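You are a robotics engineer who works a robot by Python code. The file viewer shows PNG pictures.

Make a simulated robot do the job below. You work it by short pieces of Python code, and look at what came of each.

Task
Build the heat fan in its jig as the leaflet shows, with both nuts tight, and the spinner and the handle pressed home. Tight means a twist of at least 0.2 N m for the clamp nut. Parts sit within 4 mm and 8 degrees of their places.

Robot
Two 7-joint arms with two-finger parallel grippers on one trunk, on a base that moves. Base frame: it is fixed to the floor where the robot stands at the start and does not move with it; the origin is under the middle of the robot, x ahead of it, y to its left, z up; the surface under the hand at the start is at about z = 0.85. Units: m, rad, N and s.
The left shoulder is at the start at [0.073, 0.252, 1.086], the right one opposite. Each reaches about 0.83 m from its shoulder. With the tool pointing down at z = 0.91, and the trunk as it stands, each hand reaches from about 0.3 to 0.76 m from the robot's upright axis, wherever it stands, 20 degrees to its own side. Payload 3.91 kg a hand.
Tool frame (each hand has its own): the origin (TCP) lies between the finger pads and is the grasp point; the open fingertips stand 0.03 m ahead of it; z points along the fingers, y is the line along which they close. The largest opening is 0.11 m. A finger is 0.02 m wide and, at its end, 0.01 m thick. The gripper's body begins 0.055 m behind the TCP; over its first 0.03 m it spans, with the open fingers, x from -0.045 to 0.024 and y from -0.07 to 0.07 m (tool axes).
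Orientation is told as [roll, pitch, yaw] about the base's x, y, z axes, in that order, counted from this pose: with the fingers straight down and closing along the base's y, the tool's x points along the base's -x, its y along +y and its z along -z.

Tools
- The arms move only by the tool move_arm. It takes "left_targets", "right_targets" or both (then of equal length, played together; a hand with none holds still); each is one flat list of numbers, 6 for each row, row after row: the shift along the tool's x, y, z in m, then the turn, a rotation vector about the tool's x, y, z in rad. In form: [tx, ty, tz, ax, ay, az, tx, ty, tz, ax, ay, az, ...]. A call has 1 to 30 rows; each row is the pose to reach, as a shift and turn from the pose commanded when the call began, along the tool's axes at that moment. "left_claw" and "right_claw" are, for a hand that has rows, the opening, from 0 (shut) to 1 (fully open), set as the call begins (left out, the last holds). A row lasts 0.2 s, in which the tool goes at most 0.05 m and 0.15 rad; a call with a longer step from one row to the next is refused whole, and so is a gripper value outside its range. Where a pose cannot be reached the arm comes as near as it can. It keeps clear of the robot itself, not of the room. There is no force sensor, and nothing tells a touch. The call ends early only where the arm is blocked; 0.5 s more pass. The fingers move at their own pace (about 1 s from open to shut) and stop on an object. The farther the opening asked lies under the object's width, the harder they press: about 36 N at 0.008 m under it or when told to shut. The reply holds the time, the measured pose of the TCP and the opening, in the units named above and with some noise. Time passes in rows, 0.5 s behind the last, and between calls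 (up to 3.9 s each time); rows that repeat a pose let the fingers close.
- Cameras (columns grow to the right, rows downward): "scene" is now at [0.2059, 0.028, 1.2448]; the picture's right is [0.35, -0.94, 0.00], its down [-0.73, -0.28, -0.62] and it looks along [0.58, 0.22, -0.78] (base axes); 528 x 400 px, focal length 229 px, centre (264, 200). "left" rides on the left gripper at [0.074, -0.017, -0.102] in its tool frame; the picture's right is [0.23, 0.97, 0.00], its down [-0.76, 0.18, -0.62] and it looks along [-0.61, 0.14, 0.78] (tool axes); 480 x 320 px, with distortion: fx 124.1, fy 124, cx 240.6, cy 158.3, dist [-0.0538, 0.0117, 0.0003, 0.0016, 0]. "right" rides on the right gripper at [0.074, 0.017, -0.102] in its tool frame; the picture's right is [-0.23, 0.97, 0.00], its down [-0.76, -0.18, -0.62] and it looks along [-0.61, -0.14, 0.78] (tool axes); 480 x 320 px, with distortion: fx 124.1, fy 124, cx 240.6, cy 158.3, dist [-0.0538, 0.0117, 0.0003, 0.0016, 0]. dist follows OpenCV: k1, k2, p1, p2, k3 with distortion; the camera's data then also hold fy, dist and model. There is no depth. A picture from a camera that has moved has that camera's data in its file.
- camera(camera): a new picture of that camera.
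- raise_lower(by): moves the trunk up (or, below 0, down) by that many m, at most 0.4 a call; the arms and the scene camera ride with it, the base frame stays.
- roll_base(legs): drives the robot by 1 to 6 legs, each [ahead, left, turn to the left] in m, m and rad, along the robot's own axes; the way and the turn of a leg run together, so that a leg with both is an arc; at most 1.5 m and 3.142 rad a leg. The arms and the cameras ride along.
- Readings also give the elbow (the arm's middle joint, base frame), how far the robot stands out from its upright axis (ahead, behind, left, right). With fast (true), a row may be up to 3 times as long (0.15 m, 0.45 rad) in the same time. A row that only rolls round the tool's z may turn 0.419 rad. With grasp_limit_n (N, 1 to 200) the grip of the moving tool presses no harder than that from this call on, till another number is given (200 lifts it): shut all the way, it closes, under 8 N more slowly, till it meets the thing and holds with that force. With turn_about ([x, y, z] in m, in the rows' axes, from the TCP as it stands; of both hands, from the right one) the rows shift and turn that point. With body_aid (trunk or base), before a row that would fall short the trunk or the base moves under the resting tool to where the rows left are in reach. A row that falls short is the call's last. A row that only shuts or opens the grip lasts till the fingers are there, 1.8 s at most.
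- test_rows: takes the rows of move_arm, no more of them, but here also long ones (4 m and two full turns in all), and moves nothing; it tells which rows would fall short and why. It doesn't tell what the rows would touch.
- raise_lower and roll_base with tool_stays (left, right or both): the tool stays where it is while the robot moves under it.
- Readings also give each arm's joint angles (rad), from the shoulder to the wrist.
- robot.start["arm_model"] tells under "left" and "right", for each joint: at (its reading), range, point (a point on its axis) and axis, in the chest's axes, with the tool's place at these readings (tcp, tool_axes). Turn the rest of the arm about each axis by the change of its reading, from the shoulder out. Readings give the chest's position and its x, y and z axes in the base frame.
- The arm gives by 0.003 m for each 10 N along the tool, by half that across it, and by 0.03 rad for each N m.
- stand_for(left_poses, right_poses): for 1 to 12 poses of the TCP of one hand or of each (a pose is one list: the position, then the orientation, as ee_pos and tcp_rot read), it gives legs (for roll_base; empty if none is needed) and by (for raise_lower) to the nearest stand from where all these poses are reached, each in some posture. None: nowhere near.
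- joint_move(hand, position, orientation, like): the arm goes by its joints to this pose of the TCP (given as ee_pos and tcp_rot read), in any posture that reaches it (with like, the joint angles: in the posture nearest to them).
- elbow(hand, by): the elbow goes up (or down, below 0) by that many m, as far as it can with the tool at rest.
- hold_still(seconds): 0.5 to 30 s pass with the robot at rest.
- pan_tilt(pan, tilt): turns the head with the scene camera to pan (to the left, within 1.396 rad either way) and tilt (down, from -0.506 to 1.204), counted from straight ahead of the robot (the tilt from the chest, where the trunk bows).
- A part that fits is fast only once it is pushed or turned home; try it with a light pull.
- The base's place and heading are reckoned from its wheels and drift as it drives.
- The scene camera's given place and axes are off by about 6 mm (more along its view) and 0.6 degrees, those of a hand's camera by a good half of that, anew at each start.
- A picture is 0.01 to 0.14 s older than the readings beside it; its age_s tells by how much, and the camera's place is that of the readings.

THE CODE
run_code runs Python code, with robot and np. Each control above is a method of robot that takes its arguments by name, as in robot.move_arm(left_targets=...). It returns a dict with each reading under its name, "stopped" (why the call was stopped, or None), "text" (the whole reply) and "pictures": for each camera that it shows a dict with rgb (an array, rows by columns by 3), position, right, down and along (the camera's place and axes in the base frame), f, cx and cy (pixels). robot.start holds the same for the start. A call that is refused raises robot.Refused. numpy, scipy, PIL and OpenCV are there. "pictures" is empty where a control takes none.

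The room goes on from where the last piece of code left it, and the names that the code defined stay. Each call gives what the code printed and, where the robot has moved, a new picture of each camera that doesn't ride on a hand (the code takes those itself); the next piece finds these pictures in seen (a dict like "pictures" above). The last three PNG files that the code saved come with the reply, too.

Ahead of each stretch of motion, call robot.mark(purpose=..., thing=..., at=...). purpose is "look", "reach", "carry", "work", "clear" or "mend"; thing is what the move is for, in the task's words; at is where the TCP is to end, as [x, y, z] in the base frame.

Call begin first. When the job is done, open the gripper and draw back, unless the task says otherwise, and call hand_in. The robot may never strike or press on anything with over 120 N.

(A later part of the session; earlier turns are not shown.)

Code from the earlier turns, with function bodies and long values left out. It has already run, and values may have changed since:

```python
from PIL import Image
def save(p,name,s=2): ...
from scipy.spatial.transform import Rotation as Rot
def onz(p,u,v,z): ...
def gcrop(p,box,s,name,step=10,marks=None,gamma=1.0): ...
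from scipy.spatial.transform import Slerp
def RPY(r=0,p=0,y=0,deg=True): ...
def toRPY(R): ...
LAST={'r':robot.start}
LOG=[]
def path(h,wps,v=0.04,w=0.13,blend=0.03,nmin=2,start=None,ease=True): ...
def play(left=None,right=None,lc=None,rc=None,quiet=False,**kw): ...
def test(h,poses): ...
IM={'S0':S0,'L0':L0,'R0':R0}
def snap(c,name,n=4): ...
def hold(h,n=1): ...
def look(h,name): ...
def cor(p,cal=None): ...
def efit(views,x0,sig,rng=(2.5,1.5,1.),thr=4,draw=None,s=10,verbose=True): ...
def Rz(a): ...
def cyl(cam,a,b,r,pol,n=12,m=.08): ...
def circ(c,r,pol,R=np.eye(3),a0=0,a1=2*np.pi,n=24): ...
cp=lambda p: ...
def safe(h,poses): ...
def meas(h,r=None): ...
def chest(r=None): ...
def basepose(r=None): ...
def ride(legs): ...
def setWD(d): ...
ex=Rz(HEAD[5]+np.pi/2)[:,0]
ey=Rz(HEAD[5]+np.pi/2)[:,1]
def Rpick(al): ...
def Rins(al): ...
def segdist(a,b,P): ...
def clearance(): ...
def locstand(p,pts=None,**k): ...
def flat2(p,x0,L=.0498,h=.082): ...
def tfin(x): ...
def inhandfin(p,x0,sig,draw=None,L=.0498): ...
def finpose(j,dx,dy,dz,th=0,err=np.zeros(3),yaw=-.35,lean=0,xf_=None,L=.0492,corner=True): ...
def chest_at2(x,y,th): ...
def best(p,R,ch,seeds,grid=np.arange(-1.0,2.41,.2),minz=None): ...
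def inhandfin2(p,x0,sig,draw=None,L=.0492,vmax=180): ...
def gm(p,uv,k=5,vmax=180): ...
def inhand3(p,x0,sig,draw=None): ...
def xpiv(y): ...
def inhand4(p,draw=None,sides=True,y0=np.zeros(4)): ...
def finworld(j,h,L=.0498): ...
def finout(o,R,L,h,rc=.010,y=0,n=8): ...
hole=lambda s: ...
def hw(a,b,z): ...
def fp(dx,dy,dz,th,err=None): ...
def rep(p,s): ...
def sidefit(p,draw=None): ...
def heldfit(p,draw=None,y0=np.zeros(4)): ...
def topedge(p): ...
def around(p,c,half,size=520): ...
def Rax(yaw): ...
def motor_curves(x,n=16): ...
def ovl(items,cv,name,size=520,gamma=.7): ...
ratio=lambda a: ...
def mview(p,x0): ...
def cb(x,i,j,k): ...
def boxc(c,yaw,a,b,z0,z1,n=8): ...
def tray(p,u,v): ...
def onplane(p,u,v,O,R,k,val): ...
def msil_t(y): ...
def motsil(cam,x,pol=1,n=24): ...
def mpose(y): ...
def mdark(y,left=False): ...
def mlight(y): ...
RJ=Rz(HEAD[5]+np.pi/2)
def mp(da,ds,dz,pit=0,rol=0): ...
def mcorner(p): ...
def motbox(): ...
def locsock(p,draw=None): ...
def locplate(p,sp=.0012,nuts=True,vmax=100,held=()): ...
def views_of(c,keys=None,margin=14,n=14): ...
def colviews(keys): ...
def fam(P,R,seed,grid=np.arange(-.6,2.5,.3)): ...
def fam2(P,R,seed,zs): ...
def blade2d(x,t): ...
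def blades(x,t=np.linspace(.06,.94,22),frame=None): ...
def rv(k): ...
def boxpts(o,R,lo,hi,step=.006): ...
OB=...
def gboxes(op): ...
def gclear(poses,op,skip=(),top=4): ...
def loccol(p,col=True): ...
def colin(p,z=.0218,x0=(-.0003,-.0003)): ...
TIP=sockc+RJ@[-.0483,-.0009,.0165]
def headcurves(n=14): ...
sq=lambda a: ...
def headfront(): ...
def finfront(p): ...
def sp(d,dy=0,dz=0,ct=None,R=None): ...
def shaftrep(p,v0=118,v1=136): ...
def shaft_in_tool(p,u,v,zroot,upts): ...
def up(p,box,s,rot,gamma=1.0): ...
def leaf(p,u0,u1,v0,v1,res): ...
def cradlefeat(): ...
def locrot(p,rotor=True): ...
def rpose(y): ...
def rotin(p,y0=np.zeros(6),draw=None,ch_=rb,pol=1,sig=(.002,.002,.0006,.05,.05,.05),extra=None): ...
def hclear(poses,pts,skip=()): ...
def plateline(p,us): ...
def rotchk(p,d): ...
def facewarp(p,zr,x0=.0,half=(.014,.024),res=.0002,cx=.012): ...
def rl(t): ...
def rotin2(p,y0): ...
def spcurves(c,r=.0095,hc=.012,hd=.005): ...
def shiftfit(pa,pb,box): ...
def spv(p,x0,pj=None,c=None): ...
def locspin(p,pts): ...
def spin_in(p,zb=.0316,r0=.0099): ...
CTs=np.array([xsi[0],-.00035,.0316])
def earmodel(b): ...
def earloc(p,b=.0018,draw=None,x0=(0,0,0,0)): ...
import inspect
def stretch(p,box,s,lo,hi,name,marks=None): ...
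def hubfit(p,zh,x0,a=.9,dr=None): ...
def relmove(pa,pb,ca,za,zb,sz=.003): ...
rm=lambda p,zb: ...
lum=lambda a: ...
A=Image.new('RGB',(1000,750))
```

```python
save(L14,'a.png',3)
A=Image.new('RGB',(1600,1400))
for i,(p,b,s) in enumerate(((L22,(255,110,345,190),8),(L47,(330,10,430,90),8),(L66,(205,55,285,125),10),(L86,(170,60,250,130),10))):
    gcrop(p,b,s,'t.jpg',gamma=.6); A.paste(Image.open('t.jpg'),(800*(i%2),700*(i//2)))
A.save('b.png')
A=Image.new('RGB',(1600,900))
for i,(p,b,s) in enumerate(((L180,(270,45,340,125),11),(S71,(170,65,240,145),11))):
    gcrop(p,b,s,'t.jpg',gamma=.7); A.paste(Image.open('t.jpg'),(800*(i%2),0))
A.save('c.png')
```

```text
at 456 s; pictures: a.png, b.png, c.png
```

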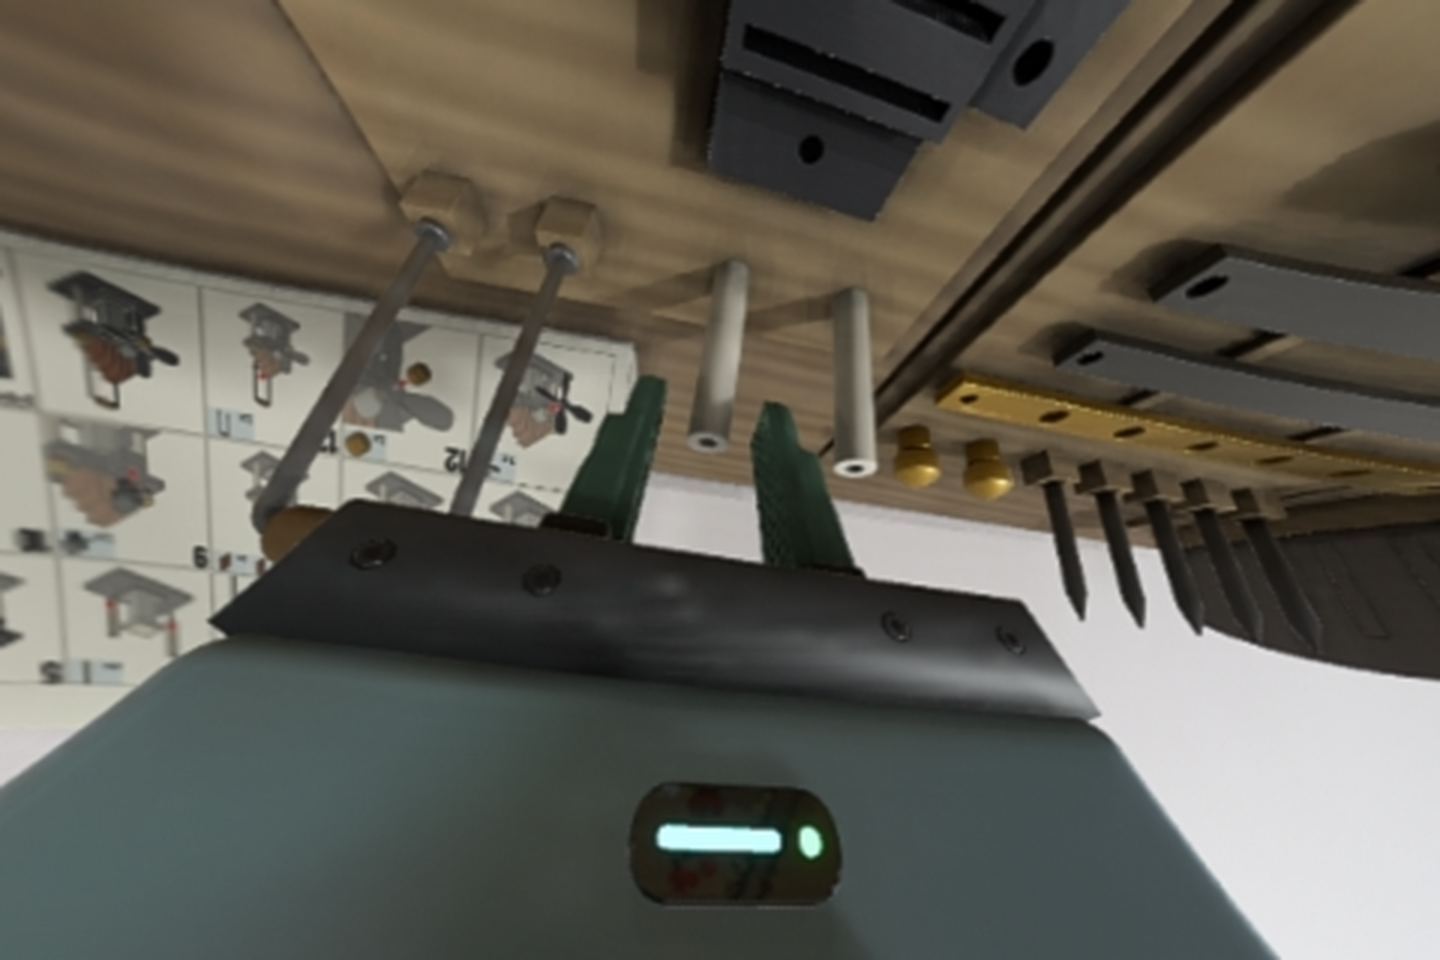

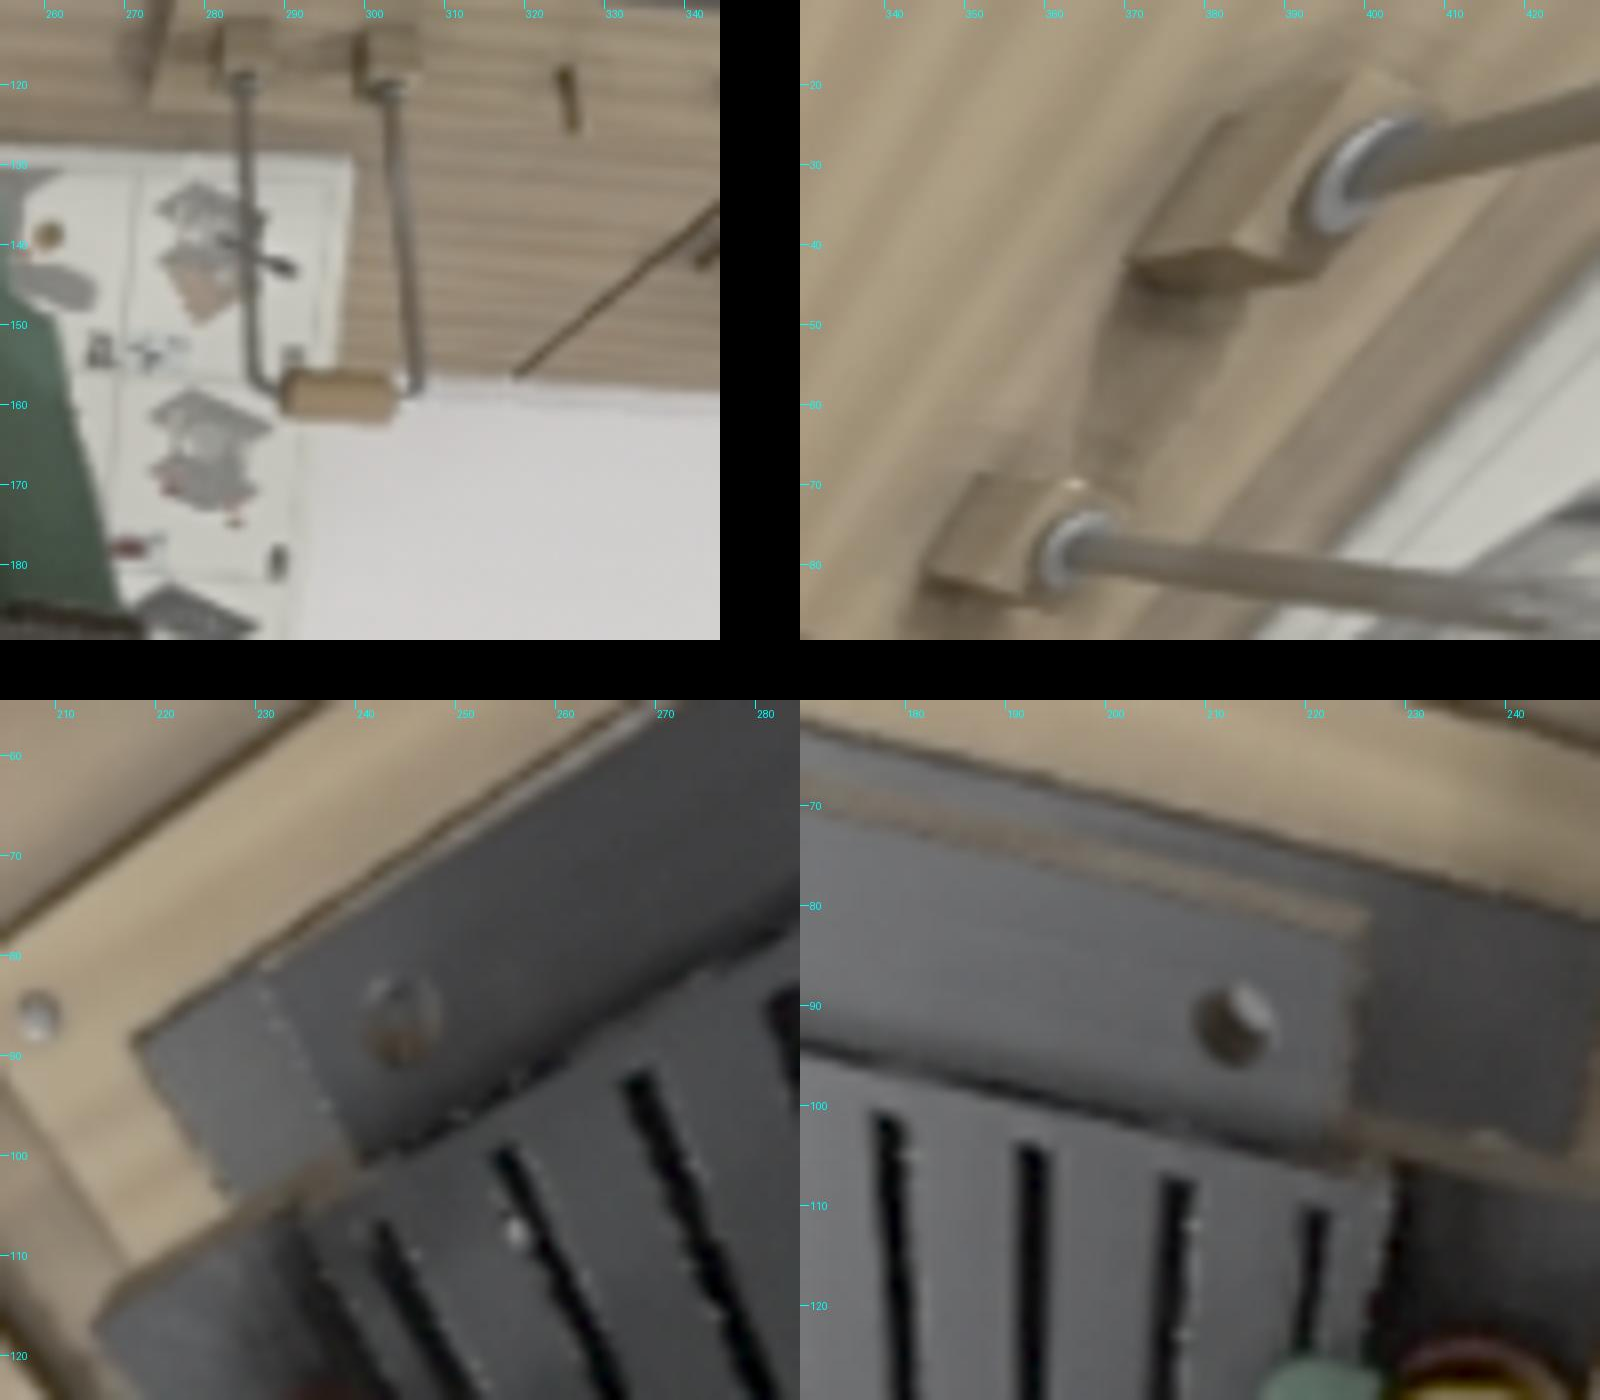

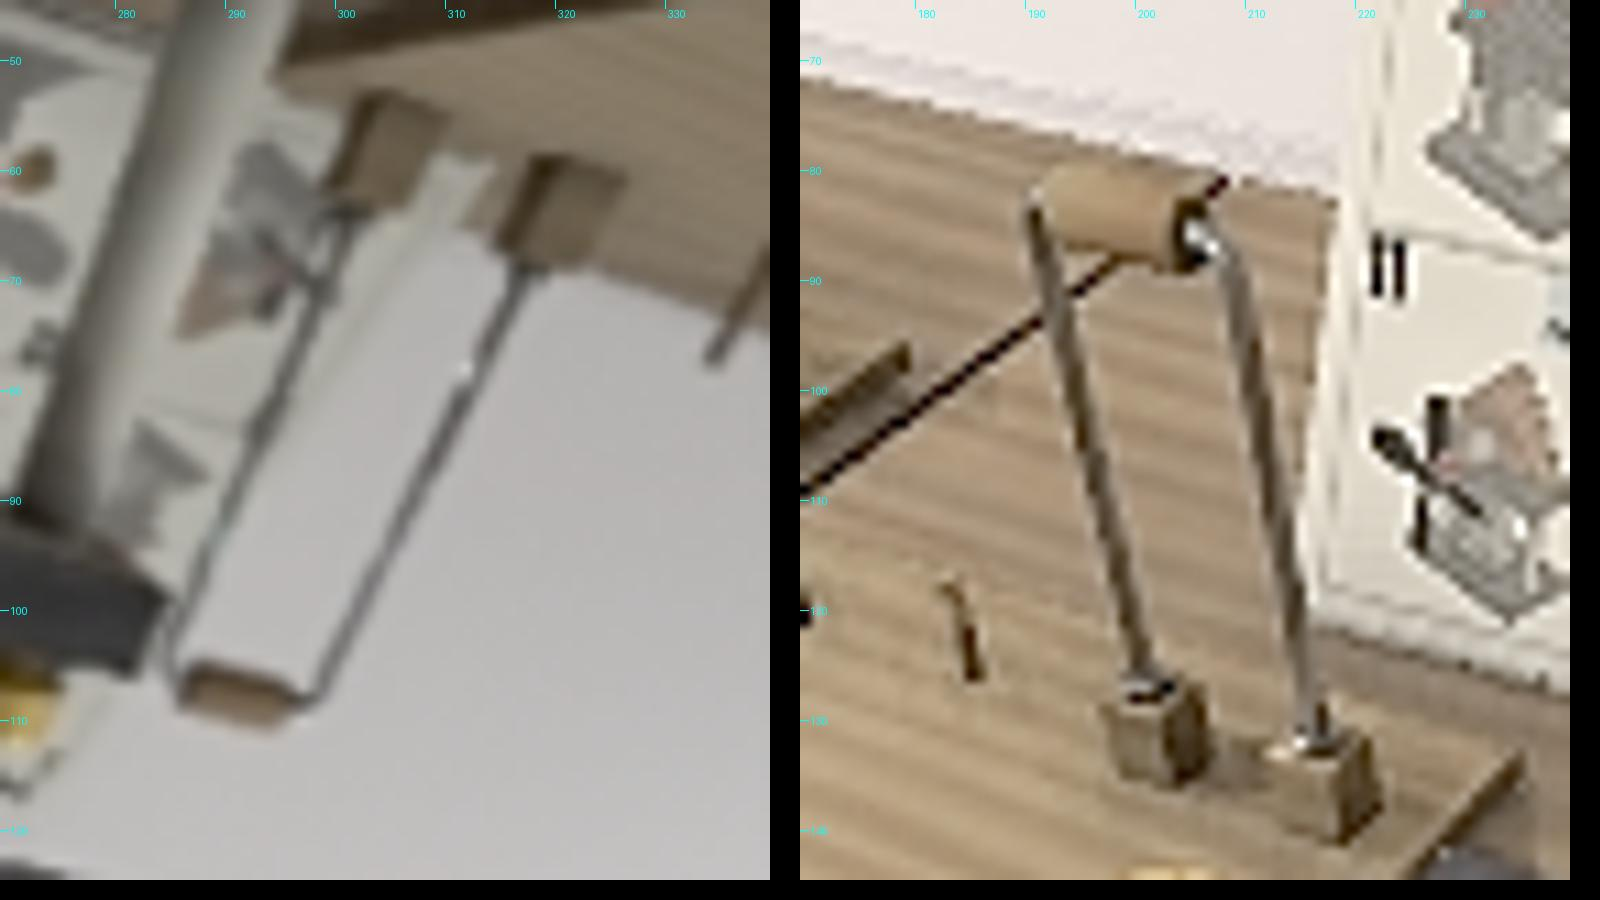

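```python
def HF(x): return np.array([x[0],x[1],.882]),Rz(x[2])@Rot.from_rotvec([x[3],x[4],0]).as_matrix()
def hmodel(p,legs=True,grip=True,s0=.012,s1=.095):
    def m(x):
        o_,R_=HF(x); c=cp(p); out=[]
        if legs:
            for s in (-1,1): out.append(cyl(c,o_+R_@[0,s*x[9],s0],o_+R_@[0,s*x[9],s1],x[5],1,n=12))
        if grip: out.append(cyl(c,o_+R_@[0,-.013,x[6]],o_+R_@[0,.013,x[6]],x[7],1,n=8))
        return np.vstack(out)
    return m
x0=[.6925,.338,-.1,0,0,.0025,.115,.007,.016,.024]
V=[(L14,'rb',hmodel(L14,1,0,s1=.03)),(L47,'rb',hmodel(L47,1,0,s1=.04)),(L22,'g',hmodel(L22)),(S71,'g',hmodel(S71)),(L180,'g',hmodel(L180)),(L161,'g',hmodel(L161))]
HX=efit(V,x0,[.005,.005,.1,.03,.03,.001,.005,.002,.001,.0005],rng=(2.5,1.5,1),thr=2,draw='a.png')
# holes
for k,s in (('L86',-1),('L84',-1),('L88',-1),('L82',-1),('L61',1),('L57',1),('L63',1),('L59',1),('L61',-1),('L57',-1),('L66',1)):
    p=IM[k]; h_=hole(s); print(k,s,end=' ')
    x=efit([(p,'g',lambda x:circ(h_+ex*x[0]+ey*x[1],x[2],0))],[0,0,.0037],[.002,.002,.001],rng=(1.5,1,1),thr=1.5,draw='b.png' if k=='L86' else 'c.png' if (k,s)==('L61',1) else None)
```

```text
fit [ 0.69281  0.33957 -0.09916 -0.00064  0.01481  0.00272  0.11384  0.00773  0.016    0.02391] sd [0.0001  0.00007 0.00226 0.00235 0.00335 0.00003 0.00013 0.00013 0.001   0.00003] n [46, 48, 64, 56, 64, 63] rms px 0.31
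L86 -1 fit [0.00037 0.00114 0.00407] sd [0.00014 0.00015 0.0001 ] n [14] rms px 0.53
L84 -1 fit [ 0.00114 -0.00067  0.0034 ] sd [0.00007 0.00007 0.00005] n [24] rms px 0.06
L88 -1 fit [ 0.00022 -0.00111  0.00335] sd [0.00008 0.00008 0.00006] n [24] rms px 0.22
L82 -1 fit [ 0.00101 -0.00078  0.00335] sd [0.00007 0.00007 0.00005] n [24] rms px 0.10
L61 1 fit [-0.      -0.0003   0.00377] sd [0.0001  0.00008 0.00007] n [20] rms px 0.30
L57 1 fit [ 0.0002  -0.00039  0.00367] sd [0.00009 0.00008 0.00006] n [23] rms px 0.36
L63 1 fit [ 0.00107 -0.00025  0.00334] sd [0.0001  0.00009 0.00007] n [23] rms px 0.41
L59 1 fit [ 0.00116 -0.00021  0.00329] sd [0.00009 0.00009 0.00006] n [23] rms px 0.32
L61 -1 fit [0.00062 0.00034 0.00354] sd [0.00009 0.00006 0.00006] n [18] rms px 0.36
L57 -1 fit [0.0008  0.00029 0.00346] sd [0.00008 0.00006 0.00005] n [21] rms px 0.39
L66 1 fit [ 0.00015 -0.00044  0.00366] sd [0.00008 0.00009 0.00006] n [22] rms px 0.35
at 456 s; pictures: a.png, b.png, c.png
```

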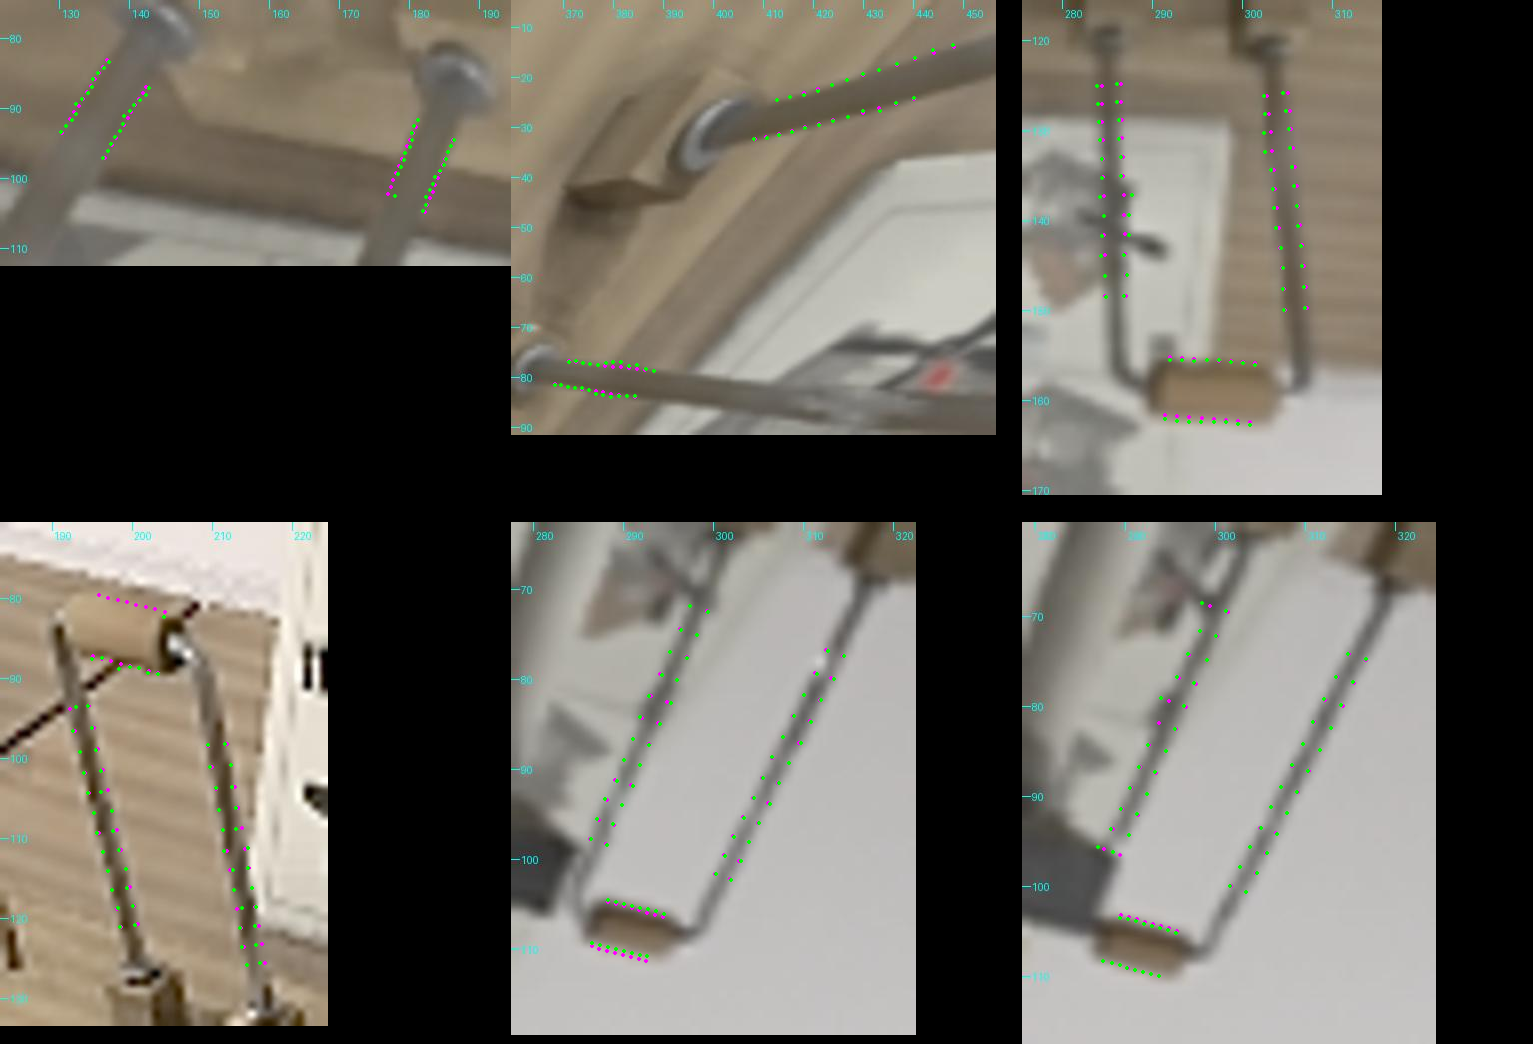

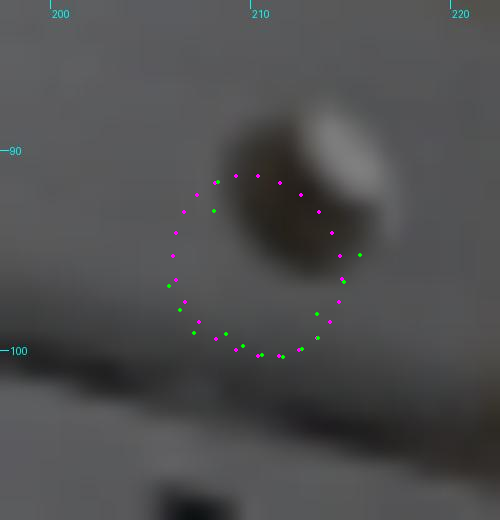

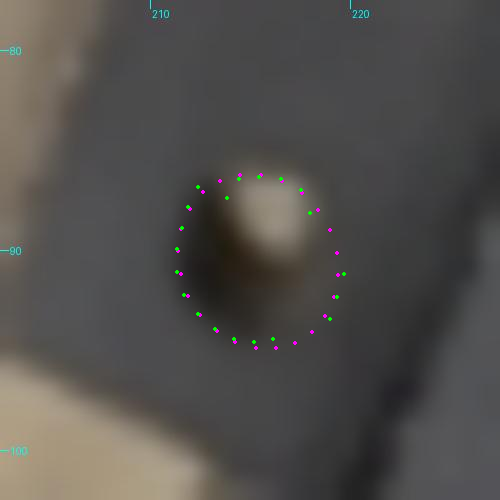

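```python
o_,R_=HF(HX); HT=o_+R_@[0,0,HX[6]]; print(HT)
HPl=(hole(1)+hole(-1))/2+ex*.0007+[0,0,.116]
q0=np.array(LAST['r']['left_joint angles'])
seeds=[q0,[0.2,2.1,.6,1.7,2.1,-1.6,.5],[0.2,2.1,.6,1.7,2.1,-1.6,-1.2],[0.2,2.1,.6,1.7,2.1,-1.6,2.0]]
for st in ((.05,0,0),(.05,-.05,10),(.08,0,0),(.05,.08,0),(.05,.08,-10),(.05,.15,-15),(.08,.1,-10),(.1,.1,0)):
    ch=chest_at2(*st); print(st,np.round(ch[0],3))
    for yw in (85,-95):
        for nm,p in (('pick',HT),('lift',HT+[0,0,.13]),('place',HPl),('over',HPl+[0,0,.04])):
            m,j,q,el=best(p,RPY(0,0,yw),ch,seeds[1:]); print('   ',yw,nm,round(m,2),j,None if q is None else np.round(q,2),None if el is None else np.round(el,2))
```

```text
[0.69449 0.33947 0.99583]
(0.05, 0, 0) [0.107 0.006 1.094]
    85 pick 0.06 2 [-0.87  2.51  1.6   1.04  1.62 -1.75  1.89] [0.41 0.43 1.13]
    85 lift -0.11 2 [-0.65  2.68  1.6   0.7   1.64 -1.96  1.74] [0.41 0.38 1.2 ]
    85 place 0.04 2 [-0.63  2.52  1.6   1.65  1.92 -1.8   2.56] [0.39 0.43 1.2 ]
    85 over 0.01 2 [-0.56  2.56  1.6   1.57  1.98 -1.85  2.53] [0.38 0.42 1.22]
    -95 pick 0.06 2 [-0.87  2.51  1.6   1.04  1.62 -1.75 -1.25] [0.41 0.43 1.13]
    -95 lift -0.11 2 [-0.65  2.68  1.6   0.7   1.64 -1.96 -1.41] [0.41 0.38 1.2 ]
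    -95 place 0.04 2 [-0.63  2.52  1.6   1.65  1.92 -1.8  -0.58] [0.39 0.43 1.2 ]
    -95 over 0.01 2 [-0.56  2.56  1.6   1.57  1.98 -1.85 -0.61] [0.38 0.42 1.22]
(0.05, -0.05, 10) [ 0.105 -0.034  1.094]
    85 pick -0.34 2 [-0.88  2.91  1.6   0.45  1.58 -1.74  1.52] [0.39 0.32 1.14]
    85 lift -9 0 None None
    85 place -0.11 2 [-0.66  2.68  1.6   1.47  1.89 -1.79  2.35] [0.34 0.39 1.2 ]
    85 over -0.15 2 [-0.59  2.71  1.6   1.38  1.94 -1.85  2.32] [0.34 0.38 1.22]
    -95 pick -0.34 2 [-0.88  2.91  1.6   0.45  1.58 -1.74 -1.62] [0.39 0.32 1.14]
    -95 lift -9 0 None None
    -95 place -0.11 2 [-0.66  2.68  1.6   1.47  1.89 -1.79 -0.79] [0.34 0.39 1.2 ]
    -95 over -0.15 2 [-0.59  2.71  1.6   1.38  1.94 -1.85 -0.82] [0.34 0.38 1.22]
(0.08, 0, 0) [0.137 0.006 1.094]
    85 pick 0.16 2 [-0.86  2.41  1.6   1.24  1.64 -1.75  1.99] [0.42 0.46 1.13]
    85 lift 0.02 2 [-0.64  2.54  1.6   0.97  1.7  -1.96  1.88] [0.42 0.42 1.2 ]
    85 place 0.09 2 [-0.61  2.48  1.6   1.77  1.96 -1.78  2.64] [0.41 0.44 1.2 ]
    85 over 0.06 2 [-0.53  2.51  1.6   1.69  2.02 -1.84  2.61] [0.4  0.43 1.22]
    -95 pick 0.16 2 [-0.86  2.41  1.6   1.24  1.64 -1.75 -1.15] [0.42 0.46 1.13]
    -95 lift 0.02 2 [-0.64  2.54  1.6   0.97  1.7  -1.96 -1.26] [0.42 0.42 1.2 ]
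    -95 place 0.09 2 [-0.61  2.48  1.6   1.77  1.96 -1.78 -0.5 ] [0.41 0.44 1.2 ]
    -95 over 0.06 2 [-0.53  2.51  1.6   1.69  2.02 -1.84 -0.54] [0.4  0.43 1.22]
(0.05, 0.08, 0) [0.107 0.086 1.094]
    85 pick -0.06 2 [-0.87  2.63  1.6   1.08  1.64 -1.73  2.05] [0.42 0.48 1.13]
    85 lift -0.21 2 [-0.65  2.78  1.6   0.76  1.7  -1.94  1.91] [0.42 0.43 1.2 ]
    85 place -0.16 2 [-0.63  2.73  1.6   1.56  1.94 -1.76  2.66] [0.41 0.45 1.21]
    85 over -0.19 2 [-0.56  2.76  1.6   1.47  2.   -1.81  2.63] [0.41 0.44 1.23]
    -95 pick -0.06 2 [-0.87  2.63  1.6   1.08  1.64 -1.73 -1.09] [0.42 0.48 1.13]
    -95 lift -0.21 2 [-0.65  2.78  1.6   0.76  1.7  -1.94 -1.23] [0.42 0.43 1.2 ]
    -95 place -0.16 2 [-0.63  2.73  1.6   1.56  1.94 -1.76 -0.48] [0.41 0.45 1.21]
    -95 over -0.19 2 [-0.56  2.76  1.6   1.47  2.   -1.81 -0.52] [0.41 0.44 1.23]
(0.05, 0.08, -10) [0.107 0.076 1.094]
    85 pick 0.27 2 [-0.73  2.3   1.4   1.35  1.75 -1.67  2.16] [0.44 0.51 1.15]
    85 lift 0.12 6 [-0.52  2.43  1.4   1.1   1.84 -1.89  2.06] [0.44 0.47 1.21]
    85 place 0.09 2 [-0.61  2.47  1.6   1.76  1.95 -1.79  2.79] [0.45 0.46 1.2 ]
    85 over 0.06 2 [-0.53  2.5   1.6   1.67  2.01 -1.84  2.76] [0.44 0.45 1.22]
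    -95 pick 0.27 2 [-0.73  2.3   1.4   1.35  1.75 -1.67 -0.99] [0.44 0.51 1.15]
    -95 lift 0.12 6 [-0.52  2.43  1.4   1.1   1.84 -1.89 -1.08] [0.44 0.47 1.21]
    -95 place 0.09 2 [-0.61  2.47  1.6   1.76  1.95 -1.79 -0.35] [0.45 0.46 1.2 ]
    -95 over 0.06 2 [-0.53  2.5   1.6   1.67  2.01 -1.84 -0.38] [0.44 0.45 1.22]
(0.05, 0.15, -15) [0.107 0.141 1.094]
    85 pick 0.29 2 [-0.72  2.28  1.4   1.45  1.76 -1.66  2.33] [0.47 0.55 1.15]
    85 lift 0.14 2 [-0.39  2.42  1.2   1.22  1.99 -1.8   2.2 ] [0.45 0.51 1.24]
    85 place 0.03 2 [-0.61  2.54  1.6   1.73  1.96 -1.77  2.92] [0.49 0.47 1.2 ]
    85 over -0.0 2 [-0.53  2.57  1.6   1.65  2.02 -1.82  2.88] [0.48 0.46 1.23]
    -95 pick 0.29 2 [-0.72  2.28  1.4   1.45  1.76 -1.66 -0.82] [0.47 0.55 1.15]
    -95 lift 0.14 2 [-0.39  2.42  1.2   1.22  1.99 -1.8  -0.94] [0.45 0.51 1.24]
    -95 place 0.03 2 [-0.61  2.54  1.6   1.73  1.96 -1.77 -0.22] [0.49 0.47 1.2 ]
    -95 over -0.0 2 [-0.53  2.57  1.6   1.65  2.02 -1.82 -0.26] [0.48 0.46 1.23]
(0.08, 0.1, -10) [0.137 0.096 1.094]
    85 pick 0.3 2 [-0.71  2.26  1.4   1.51  1.77 -1.66  2.28] [0.46 0.54 1.15]
    85 lift 0.16 2 [-0.38  2.41  1.2   1.28  2.   -1.79  2.16] [0.45 0.5  1.24]
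    85 place 0.07 2 [-0.59  2.5   1.6   1.83  2.   -1.76  2.89] [0.48 0.47 1.21]
    85 over 0.04 2 [-0.51  2.53  1.6   1.75  2.06 -1.81  2.86] [0.47 0.46 1.23]
    -95 pick 0.3 2 [-0.71  2.26  1.4   1.51  1.77 -1.66 -0.86] [0.46 0.54 1.15]
    -95 lift 0.16 2 [-0.38  2.41  1.2   1.28  2.   -1.79 -0.98] [0.45 0.5  1.24]
    -95 place 0.07 2 [-0.59  2.5   1.6   1.83  2.   -1.76 -0.25] [0.48 0.47 1.21]
    -95 over 0.04 2 [-0.51  2.53  1.6   1.75  2.06 -1.81 -0.28] [0.47 0.46 1.23]
(0.1, 0.1, 0) [0.157 0.106 1.094]
    85 pick 0.05 2 [-0.85  2.52  1.6   1.38  1.69 -1.73  2.25] [0.46 0.53 1.13]
    85 lift -0.06 2 [-0.63  2.63  1.6   1.14  1.81 -1.92  2.16] [0.45 0.5  1.2 ]
    85 place -0.16 2 [-0.59  2.72  1.6   1.72  2.01 -1.71  2.82] [0.46 0.47 1.22]
    85 over -0.18 2 [-0.51  2.75  1.6   1.64  2.08 -1.76  2.78] [0.45 0.46 1.24]
    -95 pick 0.05 2 [-0.85  2.52  1.6   1.38  1.69 -1.73 -0.89] [0.46 0.53 1.13]
    -95 lift -0.06 2 [-0.63  2.63  1.6   1.14  1.81 -1.92 -0.98] [0.45 0.5  1.2 ]
    -95 place -0.16 2 [-0.59  2.72  1.6   1.72  2.01 -1.71 -0.32] [0.46 0.47 1.22]
    -95 over -0.18 2 [-0.51  2.75  1.6   1.64  2.08 -1.76 -0.36] [0.45 0.46 1.24]
at 456 s; pictures: none, as the robot has not moved
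```

```python
snap('right','R189'); save(R189,'a.png',3)
print(sorted(set((tuple(np.round(q[1]['robot x, y, heading'],2)),tuple(np.round(q[1]['chest position'],2))) for q in LOG)))
print(robot.start['text'])
P4=[list(wP_inv(p)) if 'wP_inv' in globals() else list(p) for p in (HT,HT+[0,0,.13],HPl,HPl+[0,0,.04])]
print(robot.stand_for(left_poses=[[float(v) for v in p]+[0,0,-1.66] for p in P4])['text'])
```

```text
[((np.float64(-0.18), np.float64(-0.35), np.float64(-0.25)), (np.float64(-0.13), np.float64(-0.36), np.float64(1.09))), ((np.float64(-0.18), np.float64(-0.35), np.float64(-0.25)), (np.float64(-0.13), np.float64(-0.36), np.float64(1.1))), ((np.float64(-0.01), np.float64(-0.32), np.float64(-0.25)), (np.float64(0.05), np.float64(-0.33), np.float64(1.09))), ((np.float64(-0.01), np.float64(-0.32), np.float64(-0.25)), (np.float64(0.05), np.float64(-0.33), np.float64(1.1))), ((np.float64(0.0), np.float64(-0.0), np.float64(-0.0)), (np.float64(0.05), np.float64(0.0), np.float64(1.1))), ((np.float64(0.0), np.float64(-0.0), np.float64(-0.0)), (np.float64(0.06), np.float64(-0.0), np.float64(1.09))), ((np.float64(0.0), np.float64(-0.0), np.float64(-0.0)), (np.float64(0.06), np.float64(0.0), np.float64(1.1))), ((np.float64(0.01), np.float64(-0.24), np.float64(-0.18)), (np.float64(0.07), np.float64(-0.25), np.float64(1.09))), ((np.float64(0.05), np.float64(-0.0), np.float64(0.0)), (np.float64(0.1), np.float64(0.0), np.float64(1.09))), ((np.float64(0.05), np.float64(-0.0), np.float64(0.0)), (np.float64(0.1), np.float64(-0.0), np.float64(1.1))), ((np.float64(0.05), np.float64(-0.0), np.float64(0.0)), (np.float64(0.1), np.float64(0.0), np.float64(1.11))), ((np.float64(0.05), np.float64(-0.0), np.float64(0.0)), (np.float64(0.11), np.float64(0.0), np.float64(1.09))), ((np.float64(0.05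), np.float64(-0.0), np.float64(0.0)), (np.float64(0.11), np.float64(-0.0), np.float64(1.1)))]
time_s: 0.0
left_ee_pos: [0.4425, 0.4062, 1.1142]
left_tcp_rot: [0.001, -0.001, 0.0]
left_opening: 0.1102
left_joint angles: [0.209, 2.149, 0.59, 1.754, 2.143, -1.648, 0.471]
left_elbow: [0.1629, 0.5213, 1.2644]
right_ee_pos: [0.4857, -0.0008, 1.1199]
right_tcp_rot: [-0.001, -0.002, 0.0]
right_opening: 0.1101
right_joint angles: [2.342, 0.117, -1.187, 1.382, -1.4, 2.011, -1.792]
right_elbow: [0.3944, -0.2617, 1.1762]
trunk travel left (down, up): [-0.35, 0.164]
robot x, y, heading: [0.0029, -0.0006, -0.0]
stands out: [0.53, 0.306, 0.601, 0.336]
chest position: [0.0563, 0.0005, 1.0968]
chest axes: [[0.8595, 0.0, -0.5112], [0.0, 1.0, 0.0], [0.5112, 0.0, 0.8595]]
head pan, tilt: [0.361, 0.899]
legs: [[0.15, 0.45, 0.0], [0.0, 0.0, -0.262]]
by: 0.0
at 456 s; pictures: scene, a.png
```

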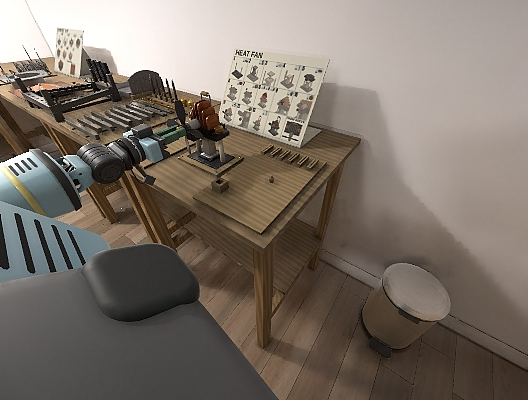

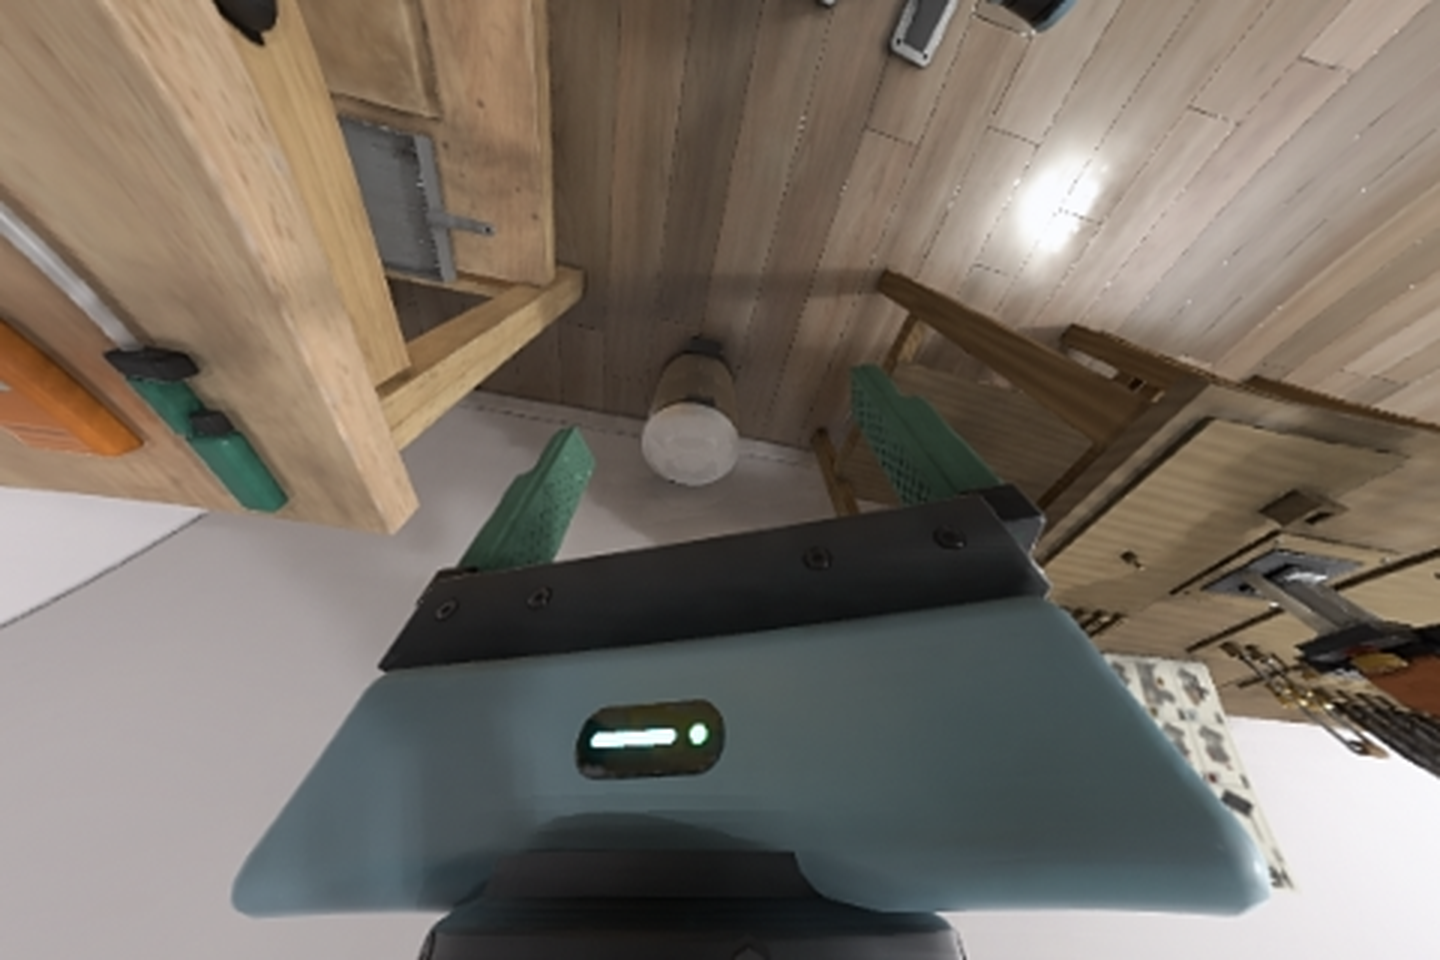

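```python
b=np.array(LAST['r']['robot x, y, heading']); 
def rf(P): return np.round(Rz(-b[2])@(np.array(P)-[b[0],b[1],0]),3)
print('toe',rf(onz(cor(R189),305,22,.02)),rf(onz(cor(R189),276,2,.02)),'knee',[rf(onz(cor(R189),350,10,z)) for z in (.3,.4,.5)])
sd=[[-.7,2.3,1.4,1.4,1.8,-1.7,-.8]]
rows=[]
for x in (0.02,.05,.07):
  for y in (-.05,0,.05,.1):
    for th in (-10,-20,-30,-40):
        ch=chest_at2(x,y,th); ms=[best(p,RPY(0,0,-95),ch,sd,grid=np.arange(.6,2.01,.2))[:2] for p in (HT,HT+[-.02,-.03,.11],HPl,HPl+[0,0,.04])]
        rows.append((min(m[0] for m in ms),x,y,th,[(round(m[0],2),m[1]) for m in ms]))
for r_ in sorted(rows,key=lambda t:-t[0])[:25]: print(round(r_[0],2),r_[1:4],[(float(a),int(b_)) for a,b_ in r_[4]])
```

```text
toe [0.102 0.143 0.02 ] [ 0.101 -0.073  0.02 ] knee [array([0.08 , 0.233, 0.3  ]), array([0.125, 0.186, 0.4  ]), array([0.169, 0.139, 0.5  ])]
0.34 (0.02, 0, -20) [(0.48, 2), (0.34, 6), (0.4, 6), (0.34, 6)]
0.34 (0.07, 0.05, -20) [(0.52, 6), (0.36, 6), (0.38, 2), (0.34, 2)]
0.32 (0.05, 0.05, -20) [(0.48, 2), (0.34, 2), (0.36, 2), (0.32, 2)]
0.32 (0.07, -0.05, -10) [(0.43, 6), (0.32, 2), (0.38, 6), (0.32, 6)]
0.31 (0.05, 0, -20) [(0.48, 6), (0.31, 6), (0.39, 6), (0.33, 6)]
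0.29 (0.02, 0.05, -20) [(0.46, 2), (0.31, 6), (0.33, 2), (0.29, 2)]
0.28 (0.02, -0.05, -20) [(0.48, 6), (0.28, 6), (0.39, 6), (0.33, 6)]
0.28 (0.07, 0, -20) [(0.44, 6), (0.28, 6), (0.39, 2), (0.33, 6)]
0.27 (0.02, 0.1, -30) [(0.42, 6), (0.27, 6), (0.42, 6), (0.35, 6)]
0.26 (0.07, 0, -10) [(0.39, 2), (0.28, 6), (0.3, 2), (0.26, 2)]
0.26 (0.05, -0.05, -10) [(0.4, 2), (0.26, 2), (0.36, 2), (0.31, 2)]
0.24 (0.05, -0.05, -20) [(0.42, 6), (0.24, 6), (0.35, 6), (0.3, 6)]
0.24 (0.07, 0.1, -20) [(0.49, 2), (0.34, 6), (0.3, 6), (0.24, 2)]
0.23 (0.05, 0, -10) [(0.37, 2), (0.24, 2), (0.27, 2), (0.23, 2)]
0.23 (0.05, 0.1, -30) [(0.35, 6), (0.23, 6), (0.42, 6), (0.36, 6)]
0.23 (0.05, 0.1, -20) [(0.44, 2), (0.31, 2), (0.28, 6), (0.23, 2)]
0.21 (0.02, -0.05, -10) [(0.32, 2), (0.21, 2), (0.3, 2), (0.26, 2)]
0.21 (0.02, 0.1, -20) [(0.42, 2), (0.27, 6), (0.27, 2), (0.21, 6)]
0.2 (0.07, -0.05, -20) [(0.37, 6), (0.2, 6), (0.33, 6), (0.28, 6)]
0.2 (0.07, 0.1, -30) [(0.29, 6), (0.2, 6), (0.39, 4), (0.37, 6)]
0.19 (0.02, 0, -10) [(0.29, 2), (0.19, 2), (0.25, 6), (0.19, 6)]
0.18 (0.02, 0.05, -30) [(0.32, 6), (0.18, 6), (0.38, 6), (0.33, 6)]
0.16 (0.07, 0.05, -10) [(0.35, 2), (0.24, 6), (0.2, 2), (0.16, 6)]
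0.14 (0.05, 0.05, -10) [(0.32, 2), (0.2, 2), (0.18, 2), (0.14, 2)]
0.11 (0.05, 0.05, -30) [(0.22, 6), (0.11, 6), (0.37, 6), (0.32, 6)]
at 456 s; pictures: none, as the robot has not moved
```

```python
RC=TIP+RJ@[.0137+.008,0,0]
t=np.linspace(0,2*np.pi,48,endpoint=False)
OB['rotor']=np.vstack([RC+np.c_[np.full(48,a),r_*np.cos(t),r_*np.sin(t)]@RJ.T for a in (-.008,.008) for r_ in (.012,.03,.045,.06,.079)])
OB['spinner']=np.vstack([TIP+np.c_[np.full(48,a),.01*np.cos(t),.01*np.sin(t)]@RJ.T for a in (-.004,.004,.012)])
for k in ('collar',): OB.pop(k,None)
ST=(.03,0,np.radians(-20))
b0,R0b=basepose(); print(b0,np.degrees(np.arctan2(R0b[1,0],R0b[0,0])))
dR=Rz(ST[2])@R0b.T
RG_=RPY(0,0,np.degrees(HX[2])-90)
hov=HT+[-.01,-.01,.125]
pc=dR.T@(hov-[ST[0],ST[1],0])+[b0[0],b0[1],0]; Rc=dR.T@RG_; print(pc,np.degrees(toRPY(Rc)))
p1,R1=sp(-40,1,3,ct=CTs)
sl=Slerp([0,1],Rot.from_matrix([R1,Rc]))
W=[sp(-15,.6,2,ct=CTs),(p1+[0,0,.003],R1),(np.array([.345,.13,1.075]),sl(.5).as_matrix()),(pc,Rc)]
PA=[sp(11,.1,2,ct=CTs)]*2+path('left',W,v=.035,w=.135,blend=.03,start=list(sp(11,.1,2,ct=CTs)))
print(len(PA)); gclear(PA[5:],.03,top=8); test('left',PA)
ch=chest(); q=q0.copy(); print(best(pc,Rc,ch,sd))
```

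```text
[-0.1804 -0.3462  0.    ] -14.209353319244418
[0.43751 0.04762 1.12083] [  0.        0.      -89.89083]
21
[(('rotor', 'f+'), np.float64(32.3), 8), (('spinner', 'f+'), np.float64(35.1), 1), (('shaft', 'f+'), np.float64(43.6), 0), (('spinner', 'f-'), np.float64(46.2), 0), (('rotor', 'f-'), np.float64(56.3), 0), (('shaft', 'f-'), np.float64(56.6), 0), (('table', 'cam'), np.float64(60.6), 0), (('motor', 'f+'), np.float64(69.4), 1)]
every row is in reach
(np.float64(0.2999534842277525), np.int64(6), array([-0.02579,  2.19435,  0.6    ,  1.20173,  2.07567, -1.70718, -1.3072 ]), array([0.13871, 0.10055, 1.25471]))
at 456 s; pictures: scene
```

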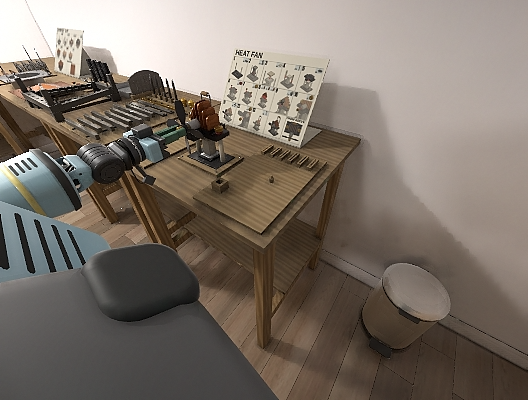

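```python
robot.mark(purpose='clear',thing='spinner',at=[float(v) for v in pc])
r=play(left=hold('left'),lc=.03,quiet=True); print(r['left_opening'])
assert r['left_opening']>.026
snap('left','L190',6)
PA=path('left',W,v=.035,w=.135,blend=.03)
r=play(left=PA)
look('left','L191'); snap('scene','S191'); save(L191,'a.png',3); gcrop(S191,(165,80,255,170),12,'b.png',gamma=.7)
```

```text
0.0295
left pos [0.4378 0.0487 1.1202] err mm [ 0.3  1.1 -0.6] rot err [-0.004 -0.002  0.007] open 0.0295 q [-0.56, 2.039, 1.541, 1.204, -1.504, 2.019, 1.939]
t 461.1 stopped None chest [-0.1325, -0.3616, 1.1037] base [-0.1813, -0.3488, -0.246]
L191 tool [0.43608 0.05077 1.12134] [  0.11  -0.16 -89.48] cmd-err mm [-1.4  3.1  0.5] rot [-0.0028 -0.002   0.0072]
at 461 s; pictures: scene, a.png, b.png
```

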